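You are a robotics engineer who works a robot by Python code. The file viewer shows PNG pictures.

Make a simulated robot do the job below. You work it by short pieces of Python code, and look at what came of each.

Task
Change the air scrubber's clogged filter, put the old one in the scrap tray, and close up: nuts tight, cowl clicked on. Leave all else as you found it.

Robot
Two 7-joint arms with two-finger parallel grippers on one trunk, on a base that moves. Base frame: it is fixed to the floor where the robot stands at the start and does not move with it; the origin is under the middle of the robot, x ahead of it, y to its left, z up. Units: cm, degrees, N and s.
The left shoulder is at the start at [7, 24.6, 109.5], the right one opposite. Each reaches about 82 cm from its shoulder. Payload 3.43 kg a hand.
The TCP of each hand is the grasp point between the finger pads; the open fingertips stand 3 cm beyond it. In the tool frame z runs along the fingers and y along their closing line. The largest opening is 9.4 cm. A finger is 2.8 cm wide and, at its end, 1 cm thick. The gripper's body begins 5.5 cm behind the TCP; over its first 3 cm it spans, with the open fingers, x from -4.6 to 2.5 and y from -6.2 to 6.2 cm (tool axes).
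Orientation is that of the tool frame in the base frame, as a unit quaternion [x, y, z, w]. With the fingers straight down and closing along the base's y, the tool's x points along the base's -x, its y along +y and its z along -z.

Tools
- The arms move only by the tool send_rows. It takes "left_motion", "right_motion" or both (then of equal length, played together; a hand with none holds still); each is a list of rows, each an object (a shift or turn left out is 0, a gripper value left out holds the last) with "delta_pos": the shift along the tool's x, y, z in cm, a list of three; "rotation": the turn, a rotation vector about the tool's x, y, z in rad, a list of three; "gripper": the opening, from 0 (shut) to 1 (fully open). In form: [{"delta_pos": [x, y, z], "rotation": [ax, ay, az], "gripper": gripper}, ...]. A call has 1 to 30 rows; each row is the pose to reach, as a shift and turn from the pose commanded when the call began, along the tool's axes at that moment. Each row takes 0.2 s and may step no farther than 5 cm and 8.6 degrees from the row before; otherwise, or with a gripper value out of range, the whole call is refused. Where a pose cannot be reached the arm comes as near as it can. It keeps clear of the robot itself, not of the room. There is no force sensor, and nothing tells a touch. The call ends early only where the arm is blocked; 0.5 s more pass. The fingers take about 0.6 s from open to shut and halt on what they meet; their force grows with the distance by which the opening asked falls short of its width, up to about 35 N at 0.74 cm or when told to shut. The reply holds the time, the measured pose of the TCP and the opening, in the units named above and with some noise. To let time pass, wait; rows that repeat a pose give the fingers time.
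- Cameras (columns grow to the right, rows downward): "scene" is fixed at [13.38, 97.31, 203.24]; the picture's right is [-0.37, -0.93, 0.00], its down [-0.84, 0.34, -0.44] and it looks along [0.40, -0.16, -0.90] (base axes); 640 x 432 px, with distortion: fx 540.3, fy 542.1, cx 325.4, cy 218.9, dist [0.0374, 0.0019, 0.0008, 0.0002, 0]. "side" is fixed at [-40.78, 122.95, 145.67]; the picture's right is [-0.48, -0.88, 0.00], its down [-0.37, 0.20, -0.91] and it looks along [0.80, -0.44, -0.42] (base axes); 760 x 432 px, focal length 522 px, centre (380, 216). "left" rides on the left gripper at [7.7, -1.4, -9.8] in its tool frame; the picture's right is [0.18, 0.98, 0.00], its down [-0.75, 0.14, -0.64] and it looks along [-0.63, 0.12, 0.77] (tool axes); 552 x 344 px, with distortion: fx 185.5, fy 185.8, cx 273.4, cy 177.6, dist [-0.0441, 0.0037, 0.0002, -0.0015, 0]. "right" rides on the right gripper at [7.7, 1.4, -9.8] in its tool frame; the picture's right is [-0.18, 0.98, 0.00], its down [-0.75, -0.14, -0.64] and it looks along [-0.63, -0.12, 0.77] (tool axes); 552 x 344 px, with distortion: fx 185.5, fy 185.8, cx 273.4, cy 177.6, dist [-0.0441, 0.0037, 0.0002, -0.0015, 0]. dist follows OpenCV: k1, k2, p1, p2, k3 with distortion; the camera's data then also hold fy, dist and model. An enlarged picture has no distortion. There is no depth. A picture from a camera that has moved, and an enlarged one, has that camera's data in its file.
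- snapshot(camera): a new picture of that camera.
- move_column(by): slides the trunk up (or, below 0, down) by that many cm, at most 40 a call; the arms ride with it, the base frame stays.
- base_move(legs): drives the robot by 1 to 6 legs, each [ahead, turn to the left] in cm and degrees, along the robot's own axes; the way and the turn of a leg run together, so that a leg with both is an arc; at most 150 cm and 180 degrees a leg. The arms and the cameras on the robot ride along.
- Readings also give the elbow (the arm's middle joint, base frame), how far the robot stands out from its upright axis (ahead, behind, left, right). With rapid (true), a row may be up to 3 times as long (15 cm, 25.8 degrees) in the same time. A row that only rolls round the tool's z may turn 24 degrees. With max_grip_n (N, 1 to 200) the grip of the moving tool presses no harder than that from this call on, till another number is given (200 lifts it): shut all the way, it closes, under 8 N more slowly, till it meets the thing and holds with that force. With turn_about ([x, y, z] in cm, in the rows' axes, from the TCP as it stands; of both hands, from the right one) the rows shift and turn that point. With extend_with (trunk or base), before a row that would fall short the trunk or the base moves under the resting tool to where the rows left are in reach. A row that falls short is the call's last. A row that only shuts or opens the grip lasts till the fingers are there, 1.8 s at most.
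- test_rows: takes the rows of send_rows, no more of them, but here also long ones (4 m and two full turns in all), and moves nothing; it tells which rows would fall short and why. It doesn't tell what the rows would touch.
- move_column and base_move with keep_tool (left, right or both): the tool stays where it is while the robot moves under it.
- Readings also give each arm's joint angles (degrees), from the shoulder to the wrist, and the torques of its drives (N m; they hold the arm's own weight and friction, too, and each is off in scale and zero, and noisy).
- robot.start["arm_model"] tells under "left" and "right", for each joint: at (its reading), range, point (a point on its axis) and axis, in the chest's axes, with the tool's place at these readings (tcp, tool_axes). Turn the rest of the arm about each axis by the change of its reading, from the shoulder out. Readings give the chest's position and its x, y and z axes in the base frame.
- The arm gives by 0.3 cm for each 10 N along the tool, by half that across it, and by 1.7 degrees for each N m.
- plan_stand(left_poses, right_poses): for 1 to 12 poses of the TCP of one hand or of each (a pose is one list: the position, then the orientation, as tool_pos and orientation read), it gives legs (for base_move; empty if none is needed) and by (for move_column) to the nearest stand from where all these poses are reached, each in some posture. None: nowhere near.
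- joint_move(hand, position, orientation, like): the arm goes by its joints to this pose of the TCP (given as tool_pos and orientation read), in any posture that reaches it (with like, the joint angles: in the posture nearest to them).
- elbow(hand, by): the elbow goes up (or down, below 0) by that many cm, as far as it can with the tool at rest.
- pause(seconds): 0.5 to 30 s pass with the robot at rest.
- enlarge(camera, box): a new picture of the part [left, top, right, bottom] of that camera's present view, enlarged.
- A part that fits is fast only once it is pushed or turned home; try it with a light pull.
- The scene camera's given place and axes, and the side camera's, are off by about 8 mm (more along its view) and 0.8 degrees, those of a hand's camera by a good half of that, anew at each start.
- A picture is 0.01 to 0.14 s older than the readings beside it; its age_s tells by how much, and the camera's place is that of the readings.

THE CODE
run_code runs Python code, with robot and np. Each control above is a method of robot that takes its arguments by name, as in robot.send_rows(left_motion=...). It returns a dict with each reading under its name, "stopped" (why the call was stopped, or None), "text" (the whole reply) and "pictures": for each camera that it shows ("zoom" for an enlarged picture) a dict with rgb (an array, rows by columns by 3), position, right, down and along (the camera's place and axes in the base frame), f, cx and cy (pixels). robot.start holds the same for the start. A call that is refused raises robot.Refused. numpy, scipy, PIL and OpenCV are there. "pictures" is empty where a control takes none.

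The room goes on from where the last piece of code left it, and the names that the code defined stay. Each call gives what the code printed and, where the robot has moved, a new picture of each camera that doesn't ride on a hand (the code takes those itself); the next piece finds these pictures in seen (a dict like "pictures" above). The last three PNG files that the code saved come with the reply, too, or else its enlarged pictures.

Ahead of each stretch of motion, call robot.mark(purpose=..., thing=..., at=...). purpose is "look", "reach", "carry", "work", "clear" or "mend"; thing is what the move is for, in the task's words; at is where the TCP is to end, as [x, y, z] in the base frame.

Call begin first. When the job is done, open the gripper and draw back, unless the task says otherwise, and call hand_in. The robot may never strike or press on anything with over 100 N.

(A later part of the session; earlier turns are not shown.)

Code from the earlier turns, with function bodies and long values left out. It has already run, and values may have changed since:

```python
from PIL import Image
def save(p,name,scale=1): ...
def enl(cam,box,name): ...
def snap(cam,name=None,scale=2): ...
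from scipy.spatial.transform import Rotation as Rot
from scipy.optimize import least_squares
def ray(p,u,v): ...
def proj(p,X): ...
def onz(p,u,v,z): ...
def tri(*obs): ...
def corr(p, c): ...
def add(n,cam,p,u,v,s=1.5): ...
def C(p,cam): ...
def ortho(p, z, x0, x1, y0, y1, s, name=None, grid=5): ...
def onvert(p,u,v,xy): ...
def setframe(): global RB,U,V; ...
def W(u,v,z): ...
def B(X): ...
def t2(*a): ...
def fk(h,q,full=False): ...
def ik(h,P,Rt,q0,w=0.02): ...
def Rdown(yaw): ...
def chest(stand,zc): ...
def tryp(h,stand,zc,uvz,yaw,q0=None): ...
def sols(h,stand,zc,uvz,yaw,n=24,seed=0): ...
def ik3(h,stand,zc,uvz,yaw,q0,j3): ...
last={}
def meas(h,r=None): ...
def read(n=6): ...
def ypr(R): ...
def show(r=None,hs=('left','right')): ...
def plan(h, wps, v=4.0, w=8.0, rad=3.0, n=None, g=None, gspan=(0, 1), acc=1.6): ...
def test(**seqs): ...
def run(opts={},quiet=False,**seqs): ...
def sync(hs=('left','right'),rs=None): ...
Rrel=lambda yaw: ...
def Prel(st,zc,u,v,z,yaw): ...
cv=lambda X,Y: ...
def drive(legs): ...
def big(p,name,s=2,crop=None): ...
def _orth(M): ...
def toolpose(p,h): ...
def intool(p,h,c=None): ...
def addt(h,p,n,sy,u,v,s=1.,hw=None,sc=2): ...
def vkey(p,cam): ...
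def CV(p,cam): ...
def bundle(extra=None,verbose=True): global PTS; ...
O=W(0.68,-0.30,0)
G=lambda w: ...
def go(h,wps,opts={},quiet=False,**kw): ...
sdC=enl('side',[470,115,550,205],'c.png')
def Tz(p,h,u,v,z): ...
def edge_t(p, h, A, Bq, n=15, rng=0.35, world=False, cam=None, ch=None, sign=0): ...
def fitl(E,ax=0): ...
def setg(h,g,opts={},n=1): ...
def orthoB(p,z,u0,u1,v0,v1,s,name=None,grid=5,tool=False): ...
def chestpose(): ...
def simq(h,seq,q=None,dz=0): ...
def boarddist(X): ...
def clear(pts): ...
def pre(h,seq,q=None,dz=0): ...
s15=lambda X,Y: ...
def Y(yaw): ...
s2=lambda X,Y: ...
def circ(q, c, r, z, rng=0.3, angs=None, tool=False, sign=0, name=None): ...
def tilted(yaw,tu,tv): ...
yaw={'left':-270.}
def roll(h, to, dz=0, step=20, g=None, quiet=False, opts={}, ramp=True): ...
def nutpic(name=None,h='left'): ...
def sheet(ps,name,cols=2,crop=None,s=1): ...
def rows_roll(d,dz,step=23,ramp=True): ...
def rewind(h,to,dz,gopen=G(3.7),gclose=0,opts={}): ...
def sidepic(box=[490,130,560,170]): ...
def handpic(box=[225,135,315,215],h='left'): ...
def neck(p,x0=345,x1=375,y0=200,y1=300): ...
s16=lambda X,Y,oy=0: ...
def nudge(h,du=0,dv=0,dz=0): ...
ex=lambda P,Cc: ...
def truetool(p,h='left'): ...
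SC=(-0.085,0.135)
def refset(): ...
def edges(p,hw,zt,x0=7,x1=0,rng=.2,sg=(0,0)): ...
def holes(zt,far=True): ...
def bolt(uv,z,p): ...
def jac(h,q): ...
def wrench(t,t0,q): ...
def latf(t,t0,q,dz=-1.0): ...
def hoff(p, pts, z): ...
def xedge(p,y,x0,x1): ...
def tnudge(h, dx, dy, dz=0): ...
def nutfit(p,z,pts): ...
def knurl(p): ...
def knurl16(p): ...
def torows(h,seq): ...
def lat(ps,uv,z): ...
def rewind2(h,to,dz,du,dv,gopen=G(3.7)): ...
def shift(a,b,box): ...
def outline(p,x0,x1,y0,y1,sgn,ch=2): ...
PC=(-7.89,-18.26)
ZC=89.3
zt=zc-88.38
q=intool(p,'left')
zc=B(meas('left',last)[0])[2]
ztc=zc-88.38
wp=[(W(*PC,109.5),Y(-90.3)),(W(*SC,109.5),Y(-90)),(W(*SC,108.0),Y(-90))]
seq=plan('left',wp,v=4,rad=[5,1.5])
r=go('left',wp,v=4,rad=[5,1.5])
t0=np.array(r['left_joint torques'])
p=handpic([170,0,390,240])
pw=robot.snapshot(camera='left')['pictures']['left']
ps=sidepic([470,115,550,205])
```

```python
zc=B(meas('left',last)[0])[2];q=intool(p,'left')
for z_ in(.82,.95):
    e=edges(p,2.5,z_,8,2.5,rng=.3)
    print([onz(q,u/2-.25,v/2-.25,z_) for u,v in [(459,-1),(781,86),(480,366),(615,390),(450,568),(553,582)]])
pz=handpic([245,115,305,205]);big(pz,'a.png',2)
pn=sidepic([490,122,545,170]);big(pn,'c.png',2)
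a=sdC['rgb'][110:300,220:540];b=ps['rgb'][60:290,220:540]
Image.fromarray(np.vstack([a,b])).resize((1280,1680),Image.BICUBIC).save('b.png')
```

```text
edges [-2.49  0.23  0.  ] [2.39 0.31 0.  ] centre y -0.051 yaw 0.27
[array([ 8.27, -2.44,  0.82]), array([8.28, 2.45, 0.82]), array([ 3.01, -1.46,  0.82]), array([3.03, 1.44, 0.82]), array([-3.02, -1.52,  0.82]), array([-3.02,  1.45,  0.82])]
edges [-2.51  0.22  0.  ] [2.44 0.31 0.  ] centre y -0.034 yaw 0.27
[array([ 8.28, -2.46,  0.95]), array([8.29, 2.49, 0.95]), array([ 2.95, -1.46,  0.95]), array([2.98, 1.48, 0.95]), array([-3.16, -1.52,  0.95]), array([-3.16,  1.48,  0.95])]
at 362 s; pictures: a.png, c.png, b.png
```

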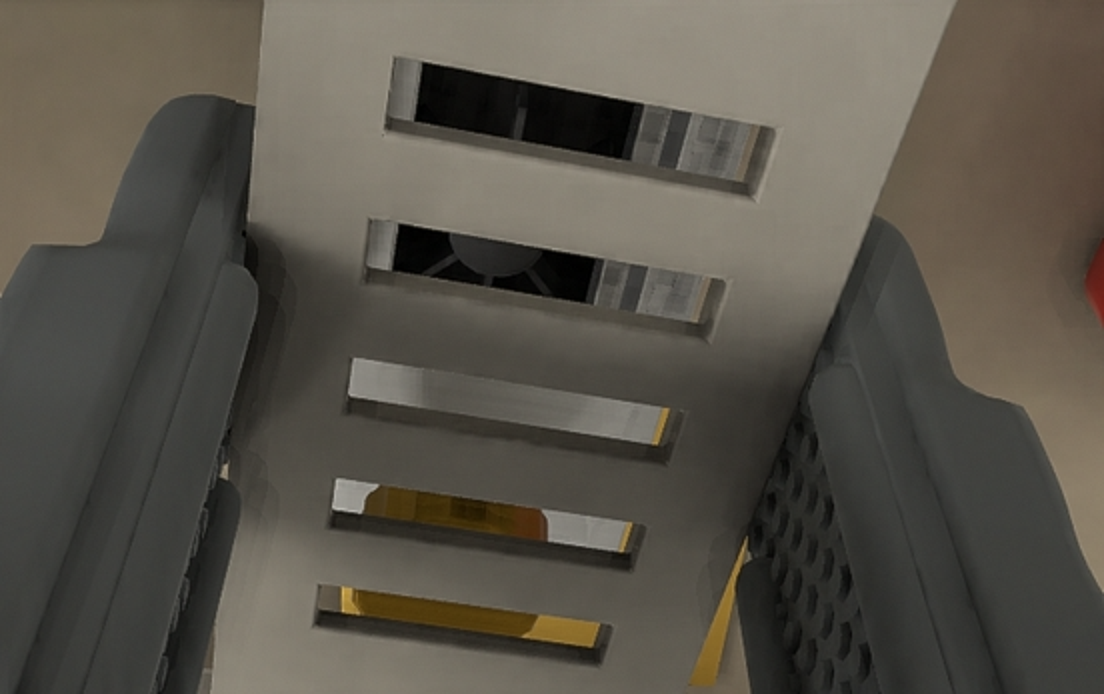

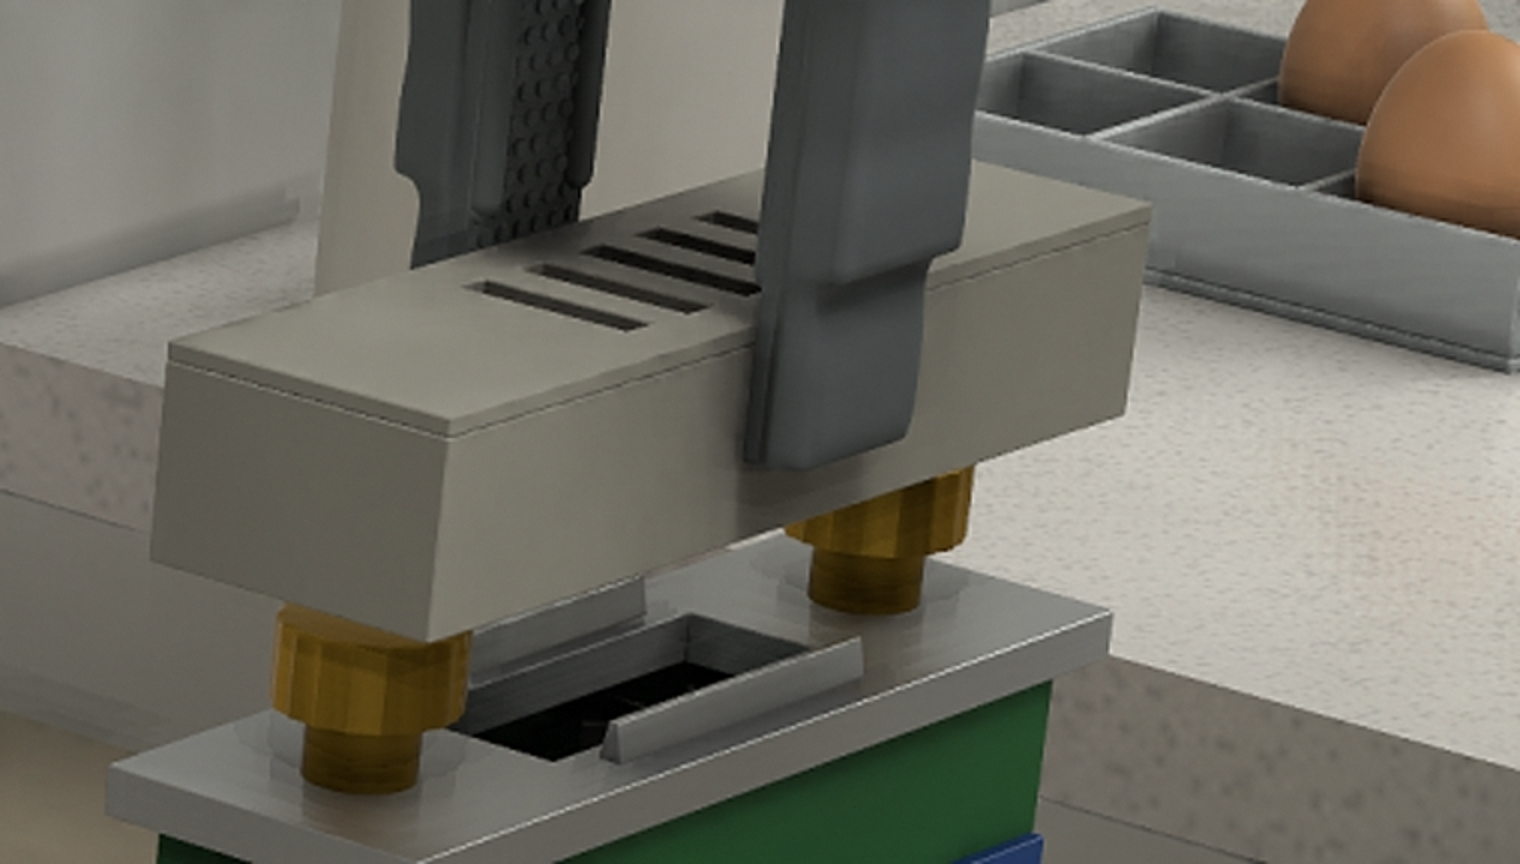

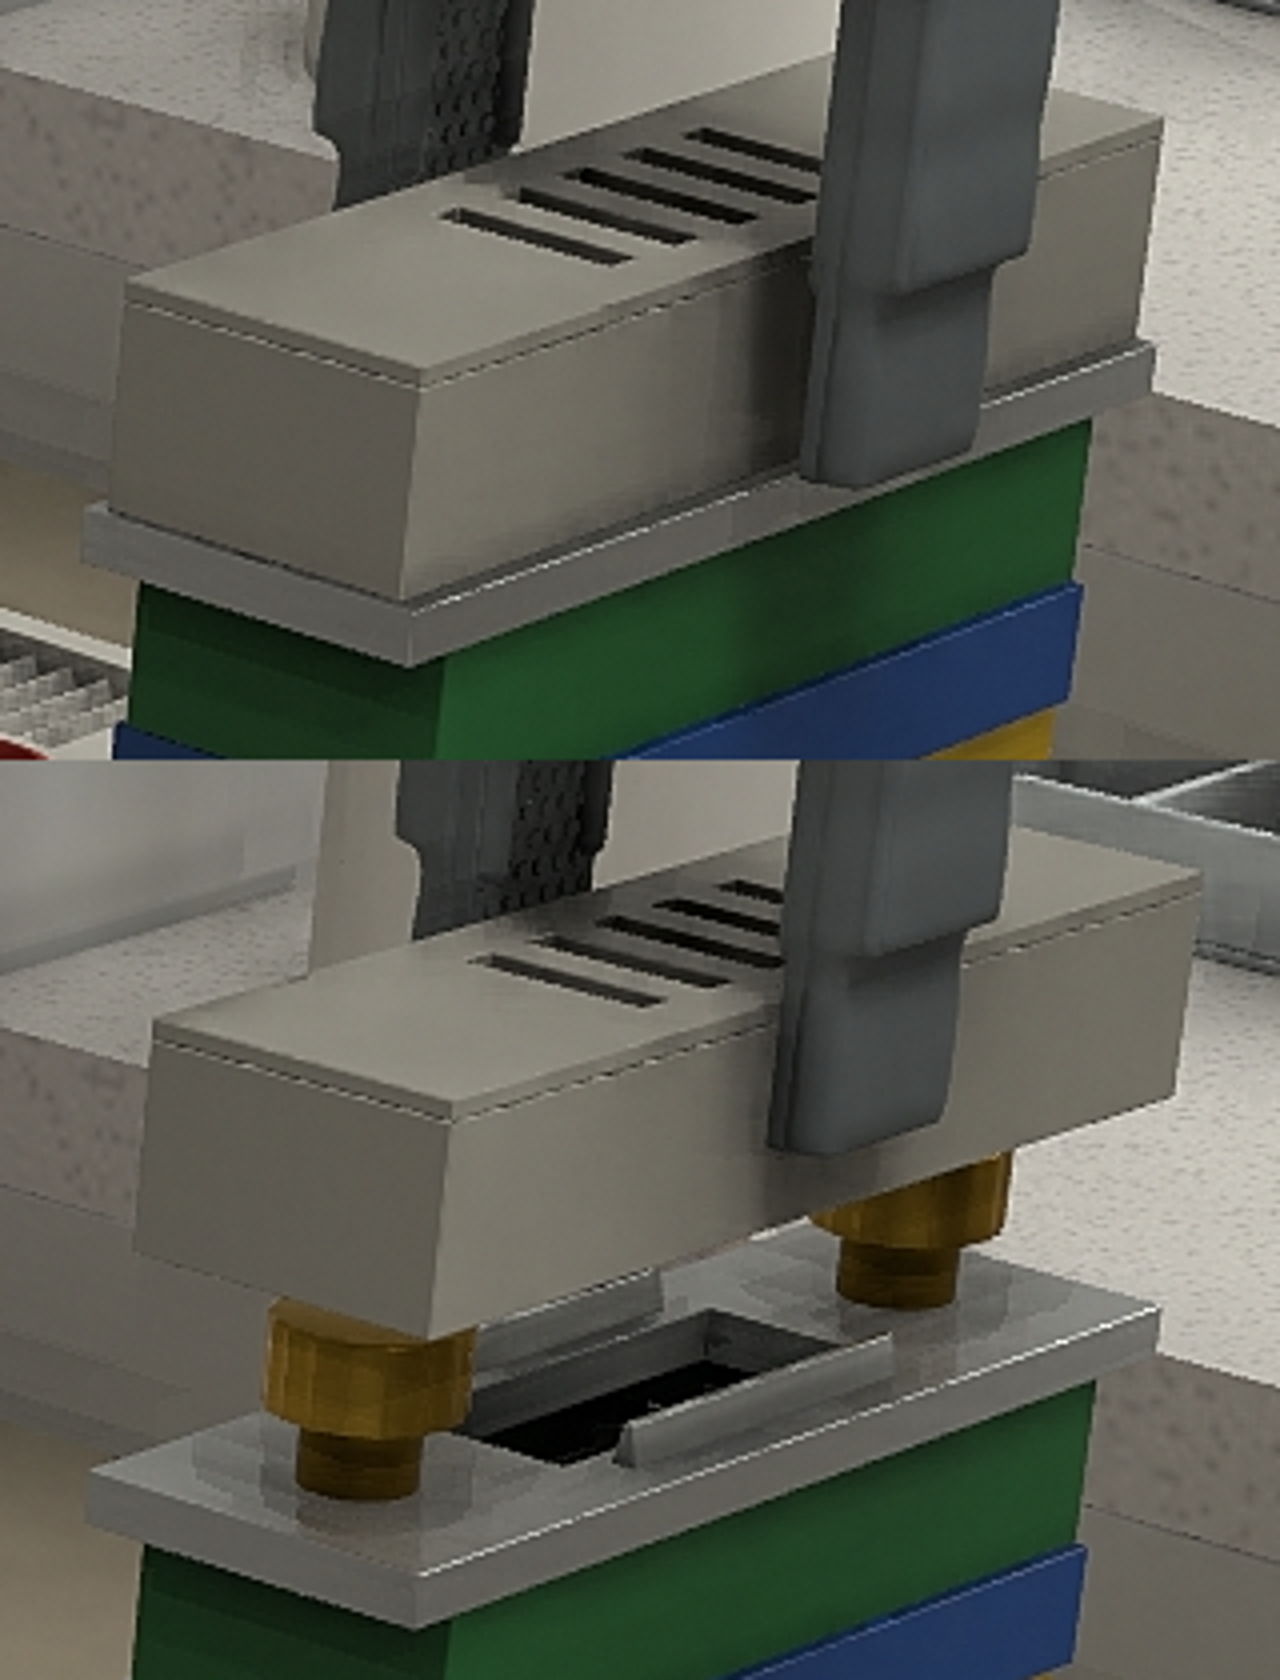

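```python
qz=intool(pz,'left');zp=zc-100.6
f2=lambda u,v:(u/2-.25,v/2-.25)
print('plate right edge',[onz(qz,*f2(*a),zp)[:2] for a in [(750,140),(702,290),(661,424),(626,533)]])
print('duct L',[onz(qz,*f2(*a),zp)[:2] for a in [(419,88),(396,245)]],'R',[onz(qz,*f2(*a),zp)[:2] for a in [(638,130),(600,280)]])
print('nut L,R',[onz(qz,*f2(*a),zc-101.9)[:2] for a in [(364,510),(548,535)]])
f4=lambda u,v,y0:(u/4-.375+220,v/4-.375+y0)
ref=[(422,372),(128,283),(1162,120),(403,599),(110,511),(1138,336)]
cur=[(453,344),(155,262),(1202,113),(433,578),(134,489),(1175,334)]
M=np.array([[-2.5,8.33,3.28],[2.5,8.33,3.28],[-2.5,-8.33,3.28],[-2.5,8.33,0],[2.5,8.33,0],[-2.5,-8.33,0]])
def pts(x): return (Rot.from_rotvec(np.radians(x[3:6])).apply(M)+x[:3])@RB.T+O
R_=np.array([f4(*a,110) for a in ref]);C_=np.array([f4(*a,60) for a in cur])
sr=least_squares(lambda x:(proj(sdC,pts(np.r_[x[:2],100.6,0,0,x[2]]))-R_).ravel(),[0,0,0]);print('ref',sr.x,sr.fun.round(1))
off=sr.fun
for zb in (zc-4.1,zc-4.2,zc-4.3):
    s=least_squares(lambda x:(proj(ps,pts(np.r_[x[:2],zb,x[2],0,x[3]]))-C_).ravel()-off,[0,0,0,0]);print(round(zb,2),'d uv',s.x[:2]-sr.x[:2],'pitch',round(s.x[2],2),'dyaw',round(s.x[3]-sr.x[2],2),s.fun.round(1))
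# plate now vs then
PM=np.array([[-2.8,8.5,0],[2.8,8.5,0],[-2.8,-8.5,0]])
for nm,pp,pt,y0 in(('ref',sdC,[(411,614),(87,509),(1155,346)],110),('now',ps,[(417,1576-760),(90,1472-760),(1160,1309-760)],60)):
    print(nm,[B(onz(pp,*f4(*a,y0),100.6))[:2] for a in pt])
```

```text
plate right edge [array([-0.05,  2.93]), array([-2.32,  2.92]), array([-4.65,  2.93]), array([-6.84,  2.92])]
duct L [array([-0.17, -1.28]), array([-2.42, -1.27])] R [array([-0.19,  1.51]), array([-2.43,  1.52])]
nut L,R [array([-6.01, -1.16]), array([-5.98,  1.5 ])]
ref [-0.92  0.04 -0.62] [ 1.3 -1.4 -0.1 -1.4  0.2  0.8  0.1  0.8 -0.6 -0.7 -1.1  2.3]
103.84 d uv [-0.44  0.44] pitch 0.4 dyaw -0.07 [ 0.1 -0.1 -0.1 -0.7 -0.1 -0.1 -0.1 -0.3  0.2  1.   0.2  0. ]
103.74 d uv [-0.25  0.16] pitch 0.35 dyaw -0.18 [-0.1  0.   0.  -0.6 -0.2  0.  -0.2 -0.4  0.4  1.   0.2 -0. ]
103.64 d uv [-0.07 -0.12] pitch 0.3 dyaw -0.3 [-0.3  0.1  0.2 -0.5 -0.3  0.1 -0.3 -0.5  0.6  0.9  0.1 -0.1]
ref [array([-3.68,  8.71]), array([1.83, 8.6 ]), array([-3.74, -8.44])]
now [array([-3.78,  8.71]), array([1.72, 8.66]), array([-3.86, -8.38])]
at 362 s; pictures: none, as the robot has not moved
```

```python
nudge('left',-0.16,0.16,0)
Rc=RB@Rot.from_rotvec(np.radians([-0.25,0,0.2])).as_matrix()@RB.T@Y(-90)
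r=go('left',[(W(*SC,107.2),Rc),(W(*SC,105.1),Rc)],v=1.5,acc=.8,rad=.3)
t1=np.array(r['left_joint torques']);print(latf(t1,t0,r['left_joint angles'],-4.2))
def cowlview():
    ps=sidepic([470,115,550,205]);a=sdC['rgb'][110:300,220:540];b=ps['rgb'][110:300,220:540]
    Image.fromarray(np.vstack([a,b])).resize((1120,1330),Image.BICUBIC).save('b.png');return ps
ps=cowlview()
pz=handpic([245,115,305,205]);big(pz,'a.png',2)
```

```text
left cmd [ -0.09   0.14 105.1 ] err [ 0.12  0.1  -0.06] [-0.05  0.2  -0.08] w 5.01 q [134.1, 42.8, 45.7, 132.2, -51.8, -73.2, 15.0] tq [10.69, -1.66, 6.88, -3.38, -0.25, 0.04, 0.04] ch 124.37 t 363.5
(array([-0.93,  0.15,  0.  , -0.04]), array([0.25, 0.28, 1.26, 0.04]))
at 363 s; pictures: scene, side, b.png, a.png
```

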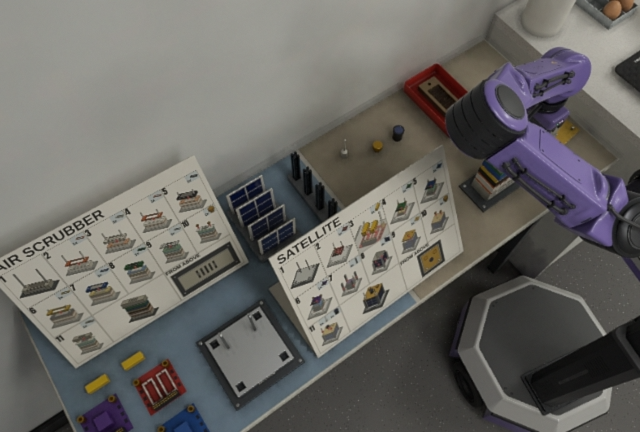

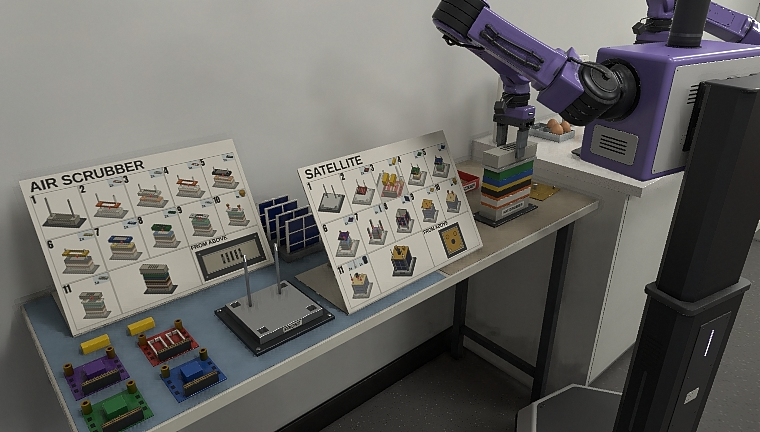

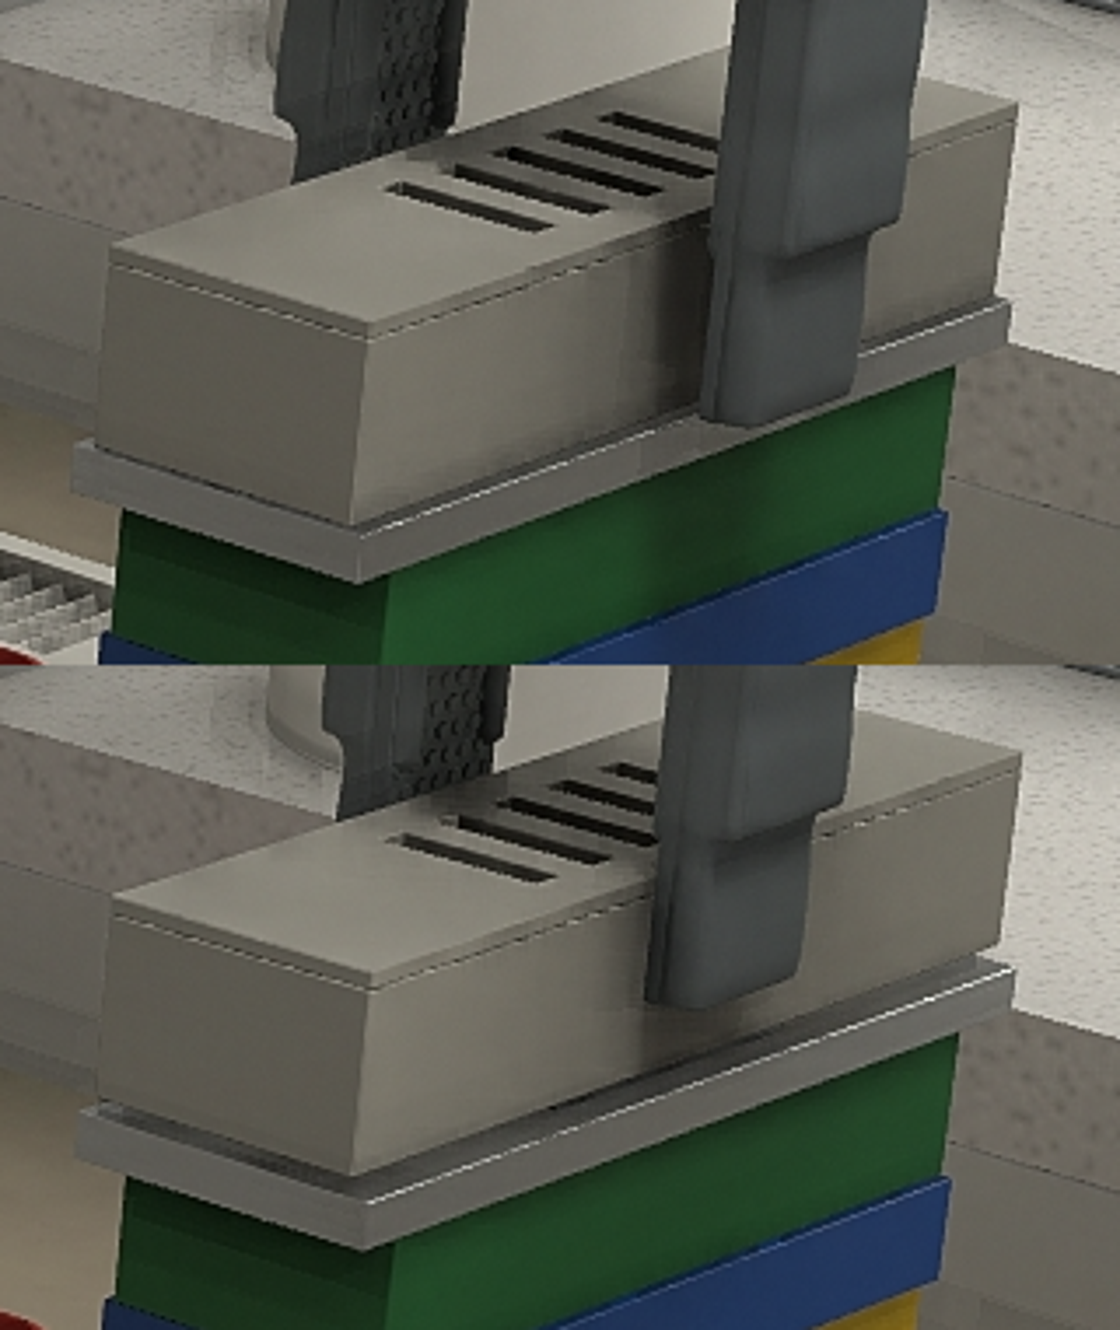

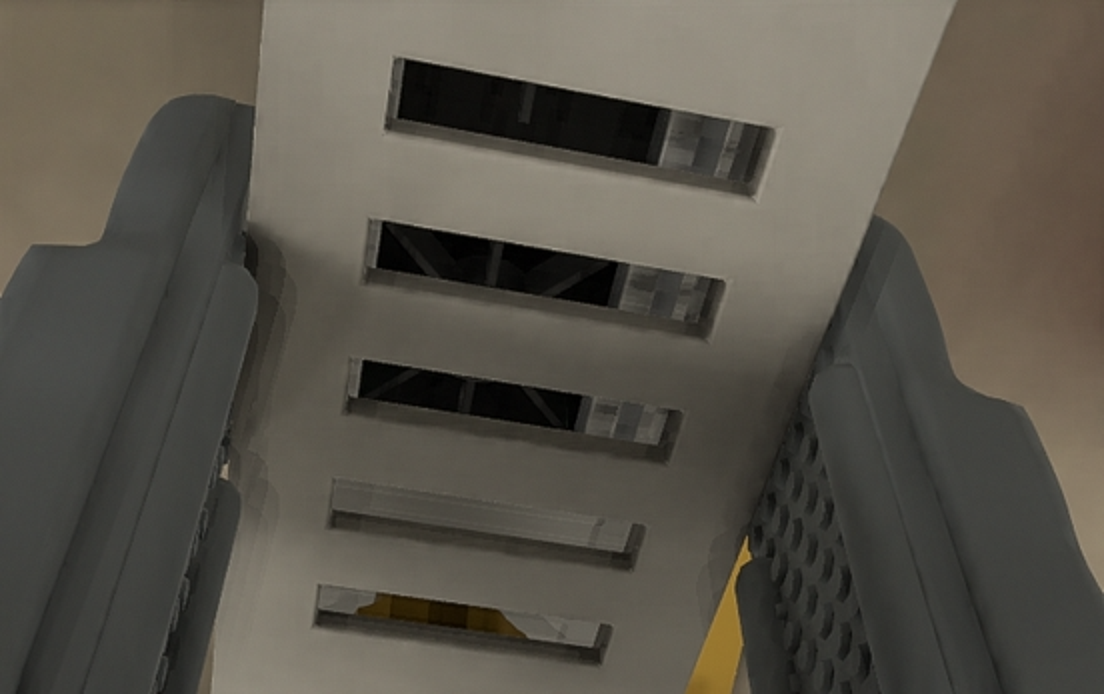

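```python
zc=B(meas('left',last)[0])[2];qz=intool(pz,'left');zp=zc-100.6
dl=np.mean([onz(qz,*f2(*a),zp)[1] for a in [(400,88),(379,245),(360,380)]]);dr=np.mean([onz(qz,*f2(*a),zp)[1] for a in [(667,135),(625,285),(589,415)]])
print(dl,dr,(dl+dr)/2)
du=float(np.clip((dl+dr)/2+.04,-.1,.1));print('du',du)
nudge('left',-du,0.05,0)
robot.mark(purpose="work",thing="cowl",at=[float(x) for x in W(*SC,104.8)])
r=go('left',[(W(*SC,104.15),Rc)],v=.35,acc=.5)
t2=np.array(r['left_joint torques']);print(latf(t2,t1,r['left_joint angles'],-4.2))
ps=cowlview()
pz=handpic([245,115,305,205]);big(pz,'a.png',2)
```

```text
-1.459899515600111 1.3231262384005937 -0.06838663859975869
du -0.028386638599758686
left cmd [ -0.09   0.14 104.15] err [-0.02  0.1   0.6 ] [ 0.02  0.11 -0.08] w 5.01 q [133.8, 42.4, 45.5, 132.1, -52.4, -72.7, 15.1] tq [7.42, -2.16, 3.97, -2.0, -0.28, 0.66, -0.05] ch 124.39 t 364.5
(array([-0.26,  3.46, 14.06,  0.09]), array([0.25, 0.28, 1.26, 0.04]))
at 364 s; pictures: scene, side, b.png, a.png
```

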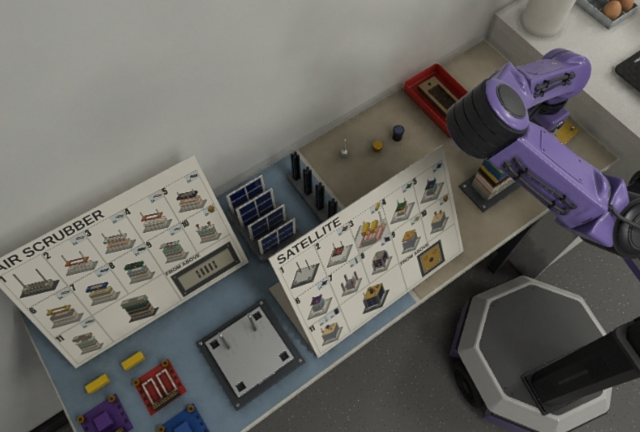

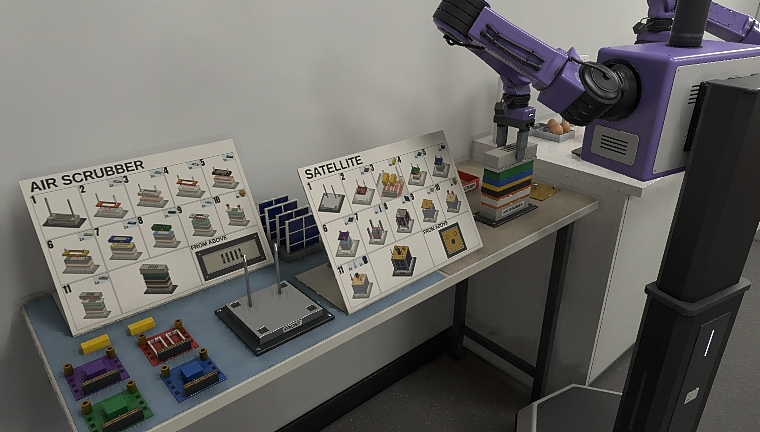

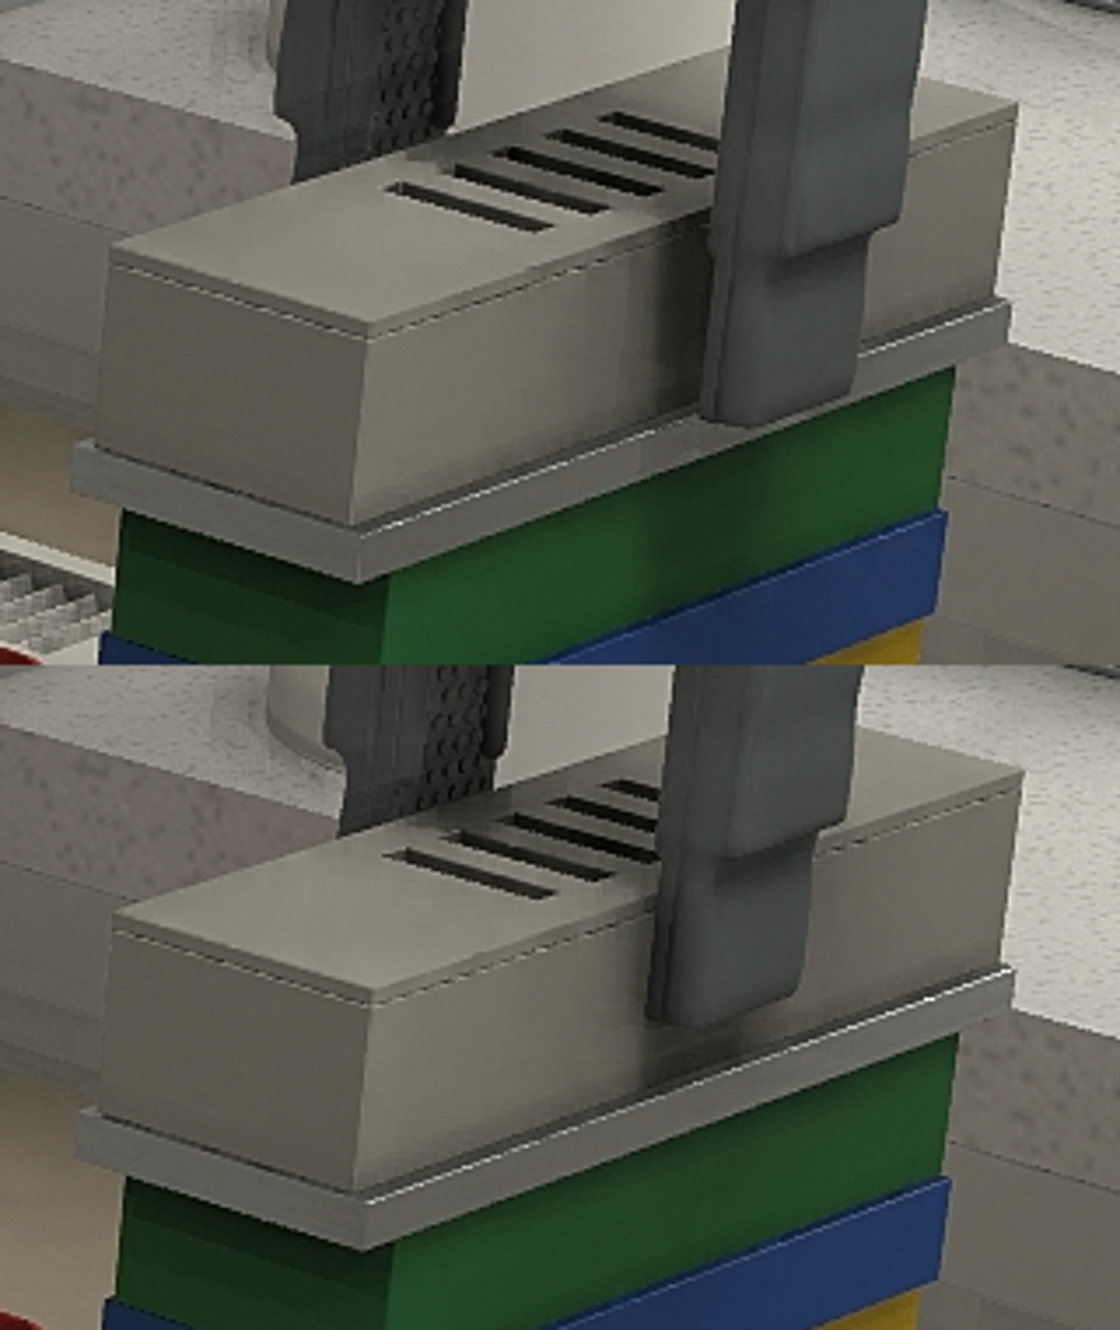

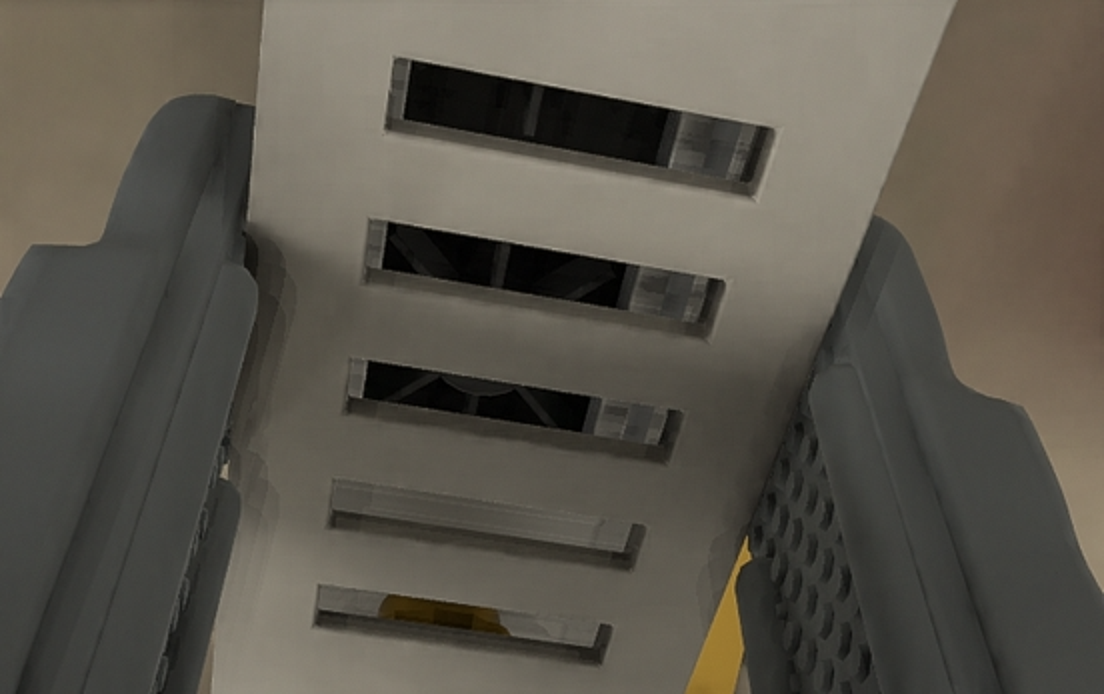

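```python
ps_pressed=ps;pn0=sidepic([490,130,545,175])
r=go('left',[(W(*SC,105.03),Rc)],v=.35,acc=.5)
t3=np.array(r['left_joint torques']);print(latf(t3,t1,r['left_joint angles'],-4.2))
pn1=sidepic([490,130,545,175]);sheet([pn0,pn1],'a.png',2)
print('cowl near end',shift(ps_pressed,sidepic([470,115,550,205]),(240,160,340,215)))
ps=cowlview()
```

```text
left cmd [ -0.09   0.14 105.03] err [-0.02  0.1  -0.28] [ 0.02  0.11 -0.08] w 5.01 q [133.4, 42.9, 46.1, 132.4, -52.6, -73.4, 15.8] tq [12.71, -0.8, 8.84, -3.33, -0.07, 0.39, -0.02] ch 124.47 t 365.6
(array([ 0.96,  1.66, -6.31,  0.06]), array([0.25, 0.28, 1.26, 0.04]))
cowl near end [ 0.01 -0.01]
at 366 s; pictures: scene, side, a.png, b.png
```

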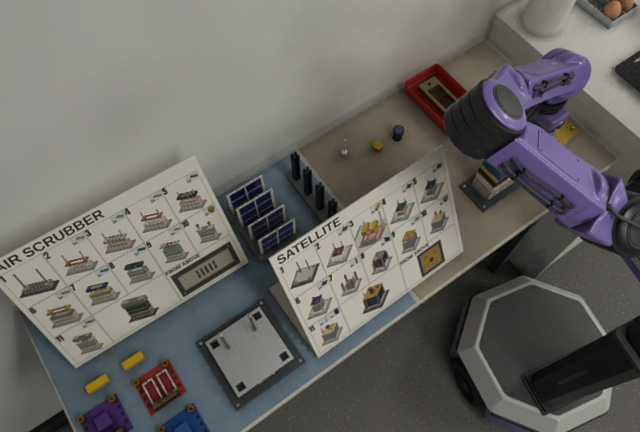

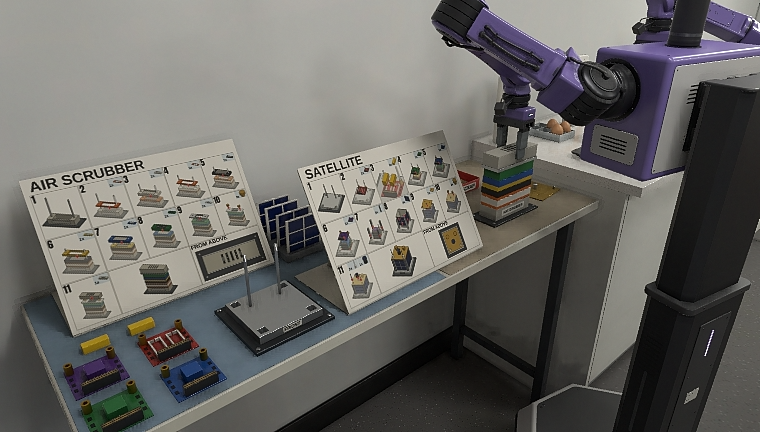

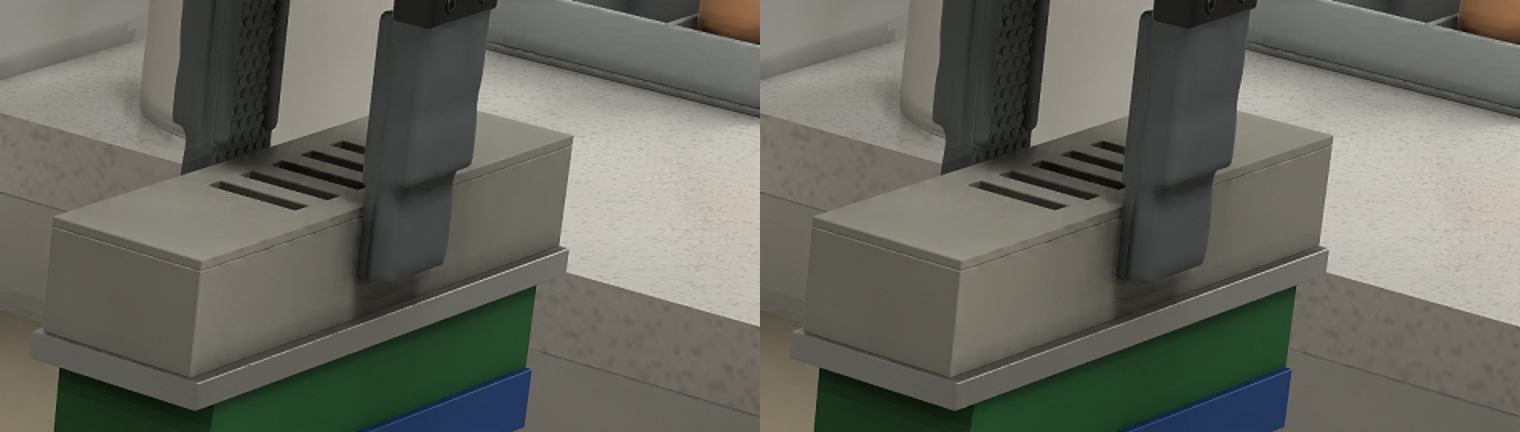

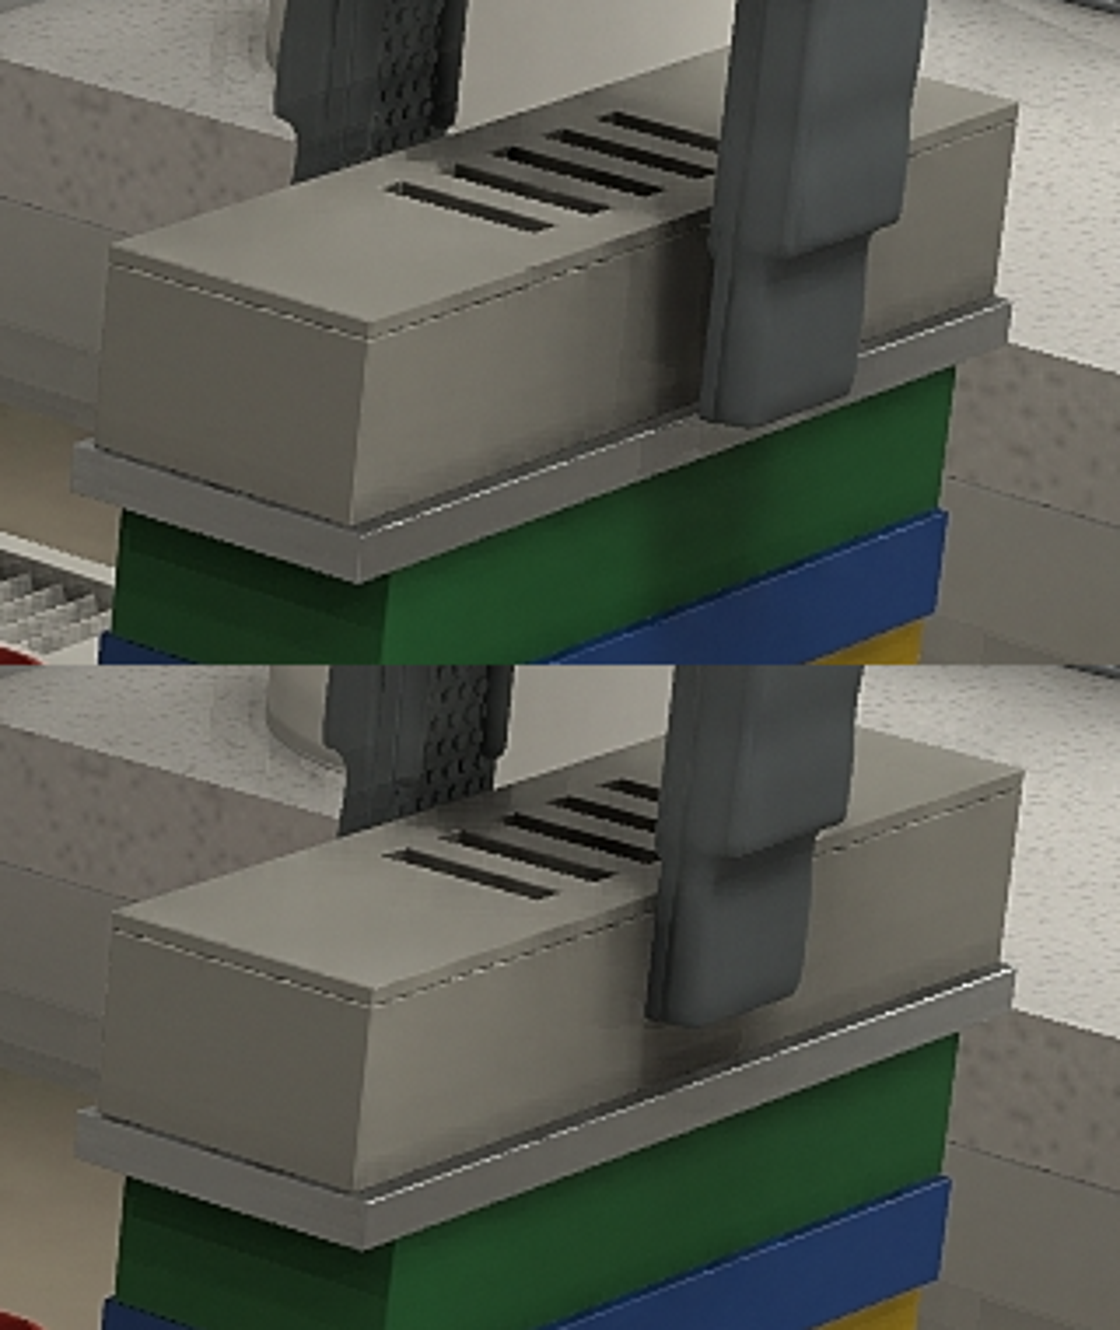

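```python
wp=[(W(*SC,110),Y(-90)),(W(-2,-2,119),Y(-90))]
seq=plan('left',wp,v=4,rad=3);pre('left',seq);r=test(left=seq)
assert 'every row' in r['text']
robot.mark(purpose="clear",thing="cowl",at=[float(x) for x in wp[-1][0]])
setg('left',G(7.5))
r=go('left',wp,v=4,rad=3,g=1.0,gspan=(0,.6))
ps=sidepic([450,130,600,235]);big(ps,'a.png',2)
pw=robot.snapshot(camera='left')['pictures']['left'];big(pw,'c.png',2)
pn2=sidepic([470,115,550,205]);print(shift(ps_pressed,pn2,(240,160,340,215)))
s0=robot.start['pictures'];sc=robot.snapshot(camera='scene')['pictures']['scene'];sd=robot.snapshot(camera='side')['pictures']['side']
Image.fromarray(np.vstack([np.hstack([s0['scene']['rgb'],s0['side']['rgb']]),np.hstack([sc['rgb'],sd['rgb']])])).save('b.png')
```

```text
pred q [150.  41.  57. 127. -22. -91.  17.] el [-10.  30. 144.] max ik err 0.0 board clearance 16.6
every row is in reach
left w 7.47 pos [  0.17   0.06 104.99] tq [10.17, -1.53, 6.79, -2.56, 0.04, -0.02, 0.0] t 366.7
left cmd [ -2.  -2. 119.] err [ 0.22  0.   -0.11] [-0.23  0.11  0.12] w 9.3 q [149.9, 41.3, 56.1, 127.1, -22.1, -90.7, 16.3] tq [9.14, -1.68, 6.17, -5.24, -0.08, 0.04, 0.0] ch 124.47 t 368.7
[ 0.01 -0.06]
at 369 s; pictures: scene, side, a.png, c.png, b.png
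```

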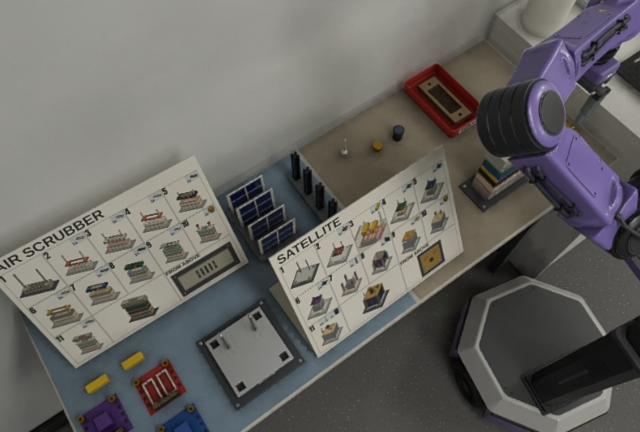

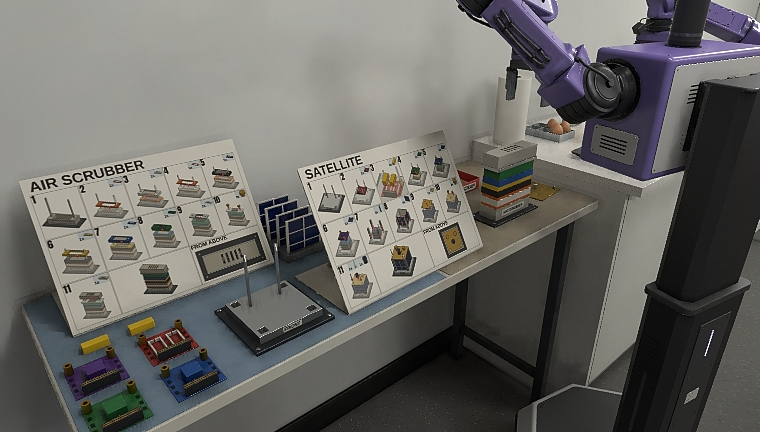

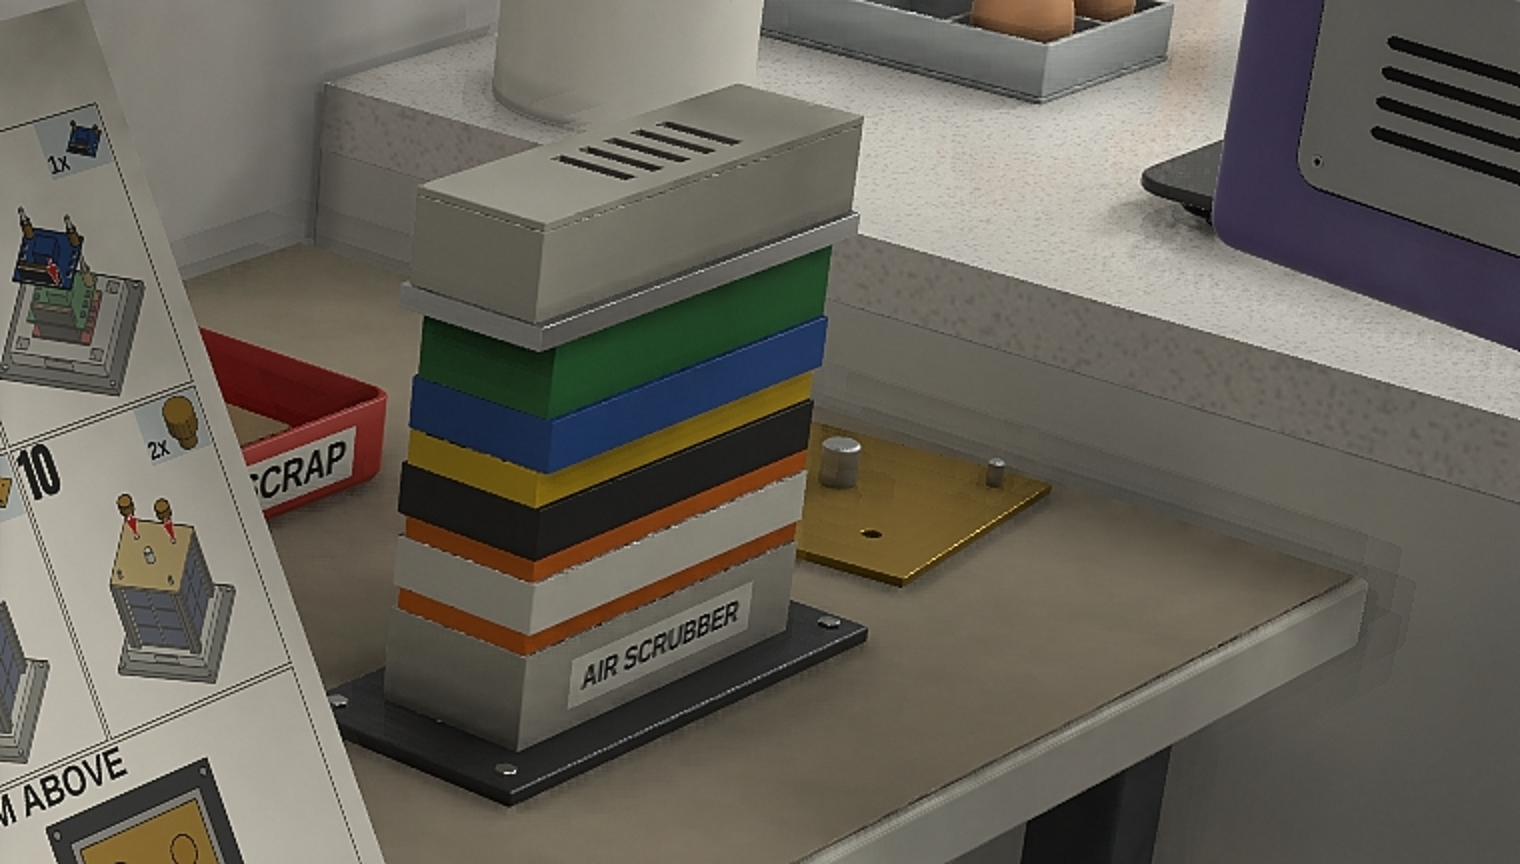

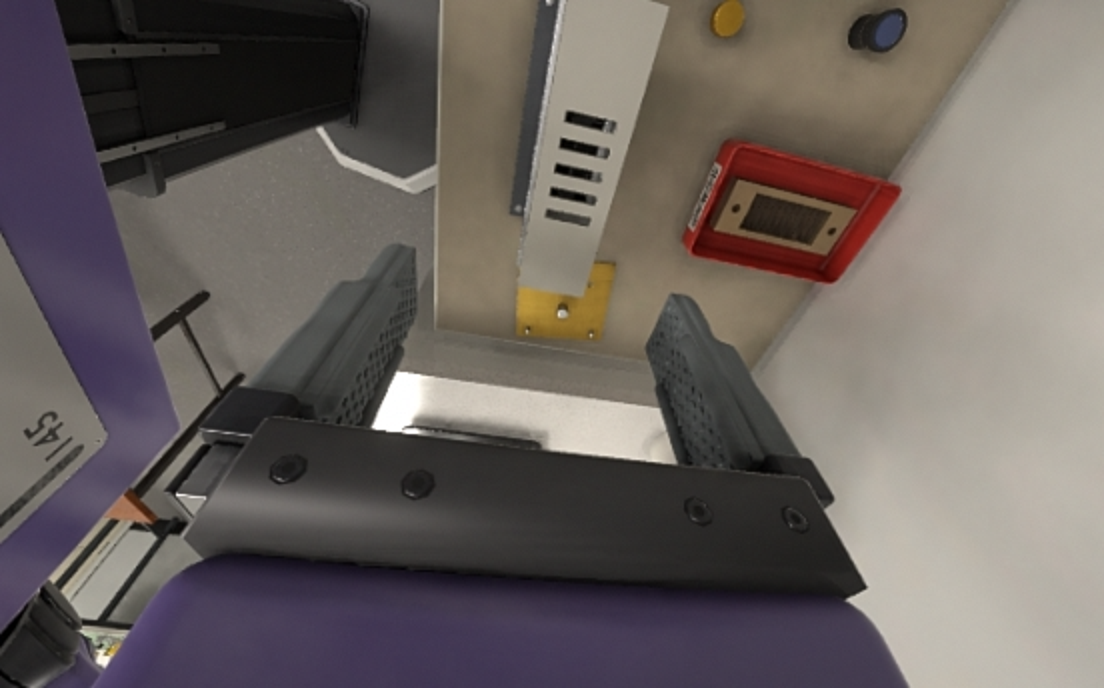

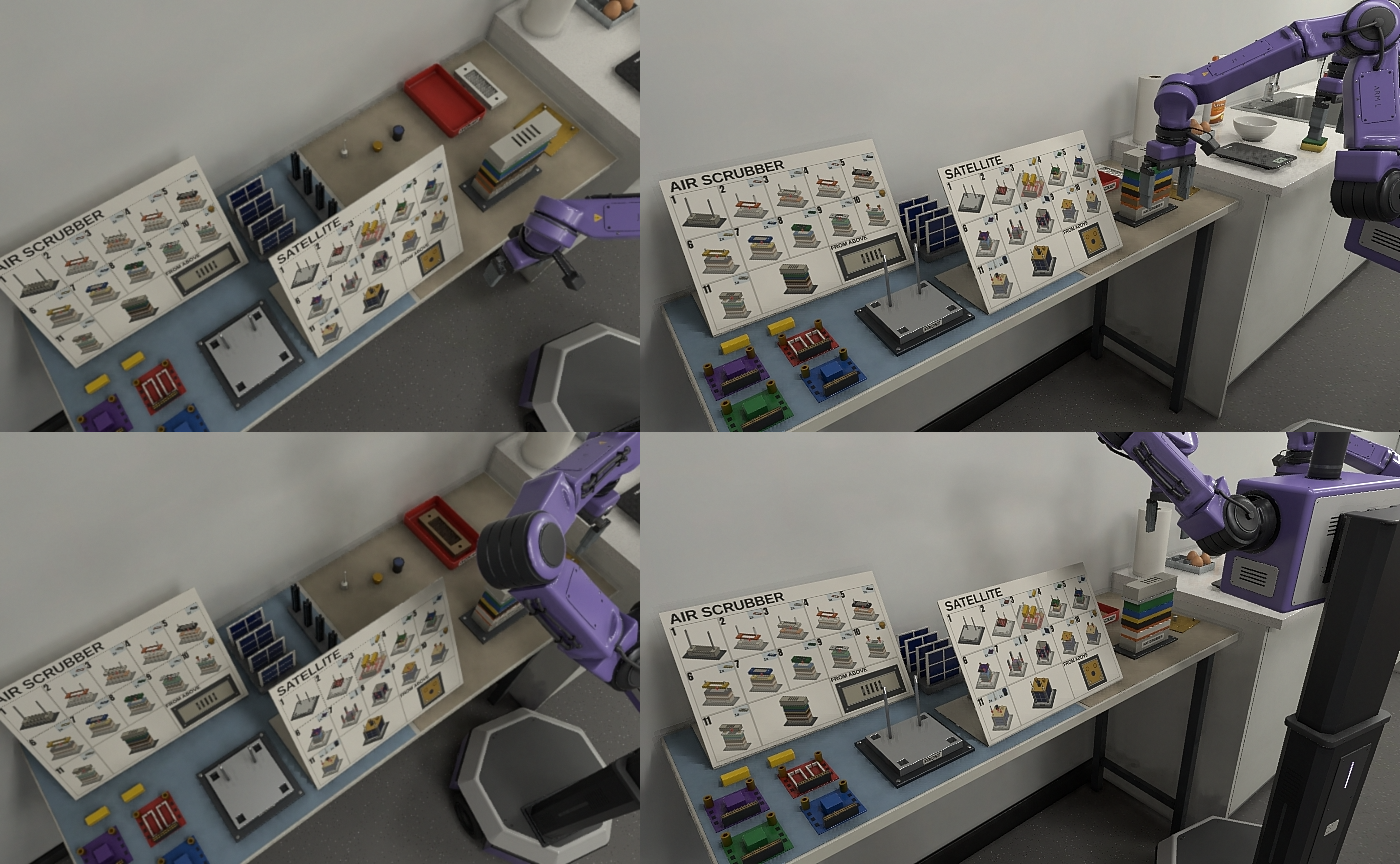

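Request:
hand_in()

```text
Handed in.
```

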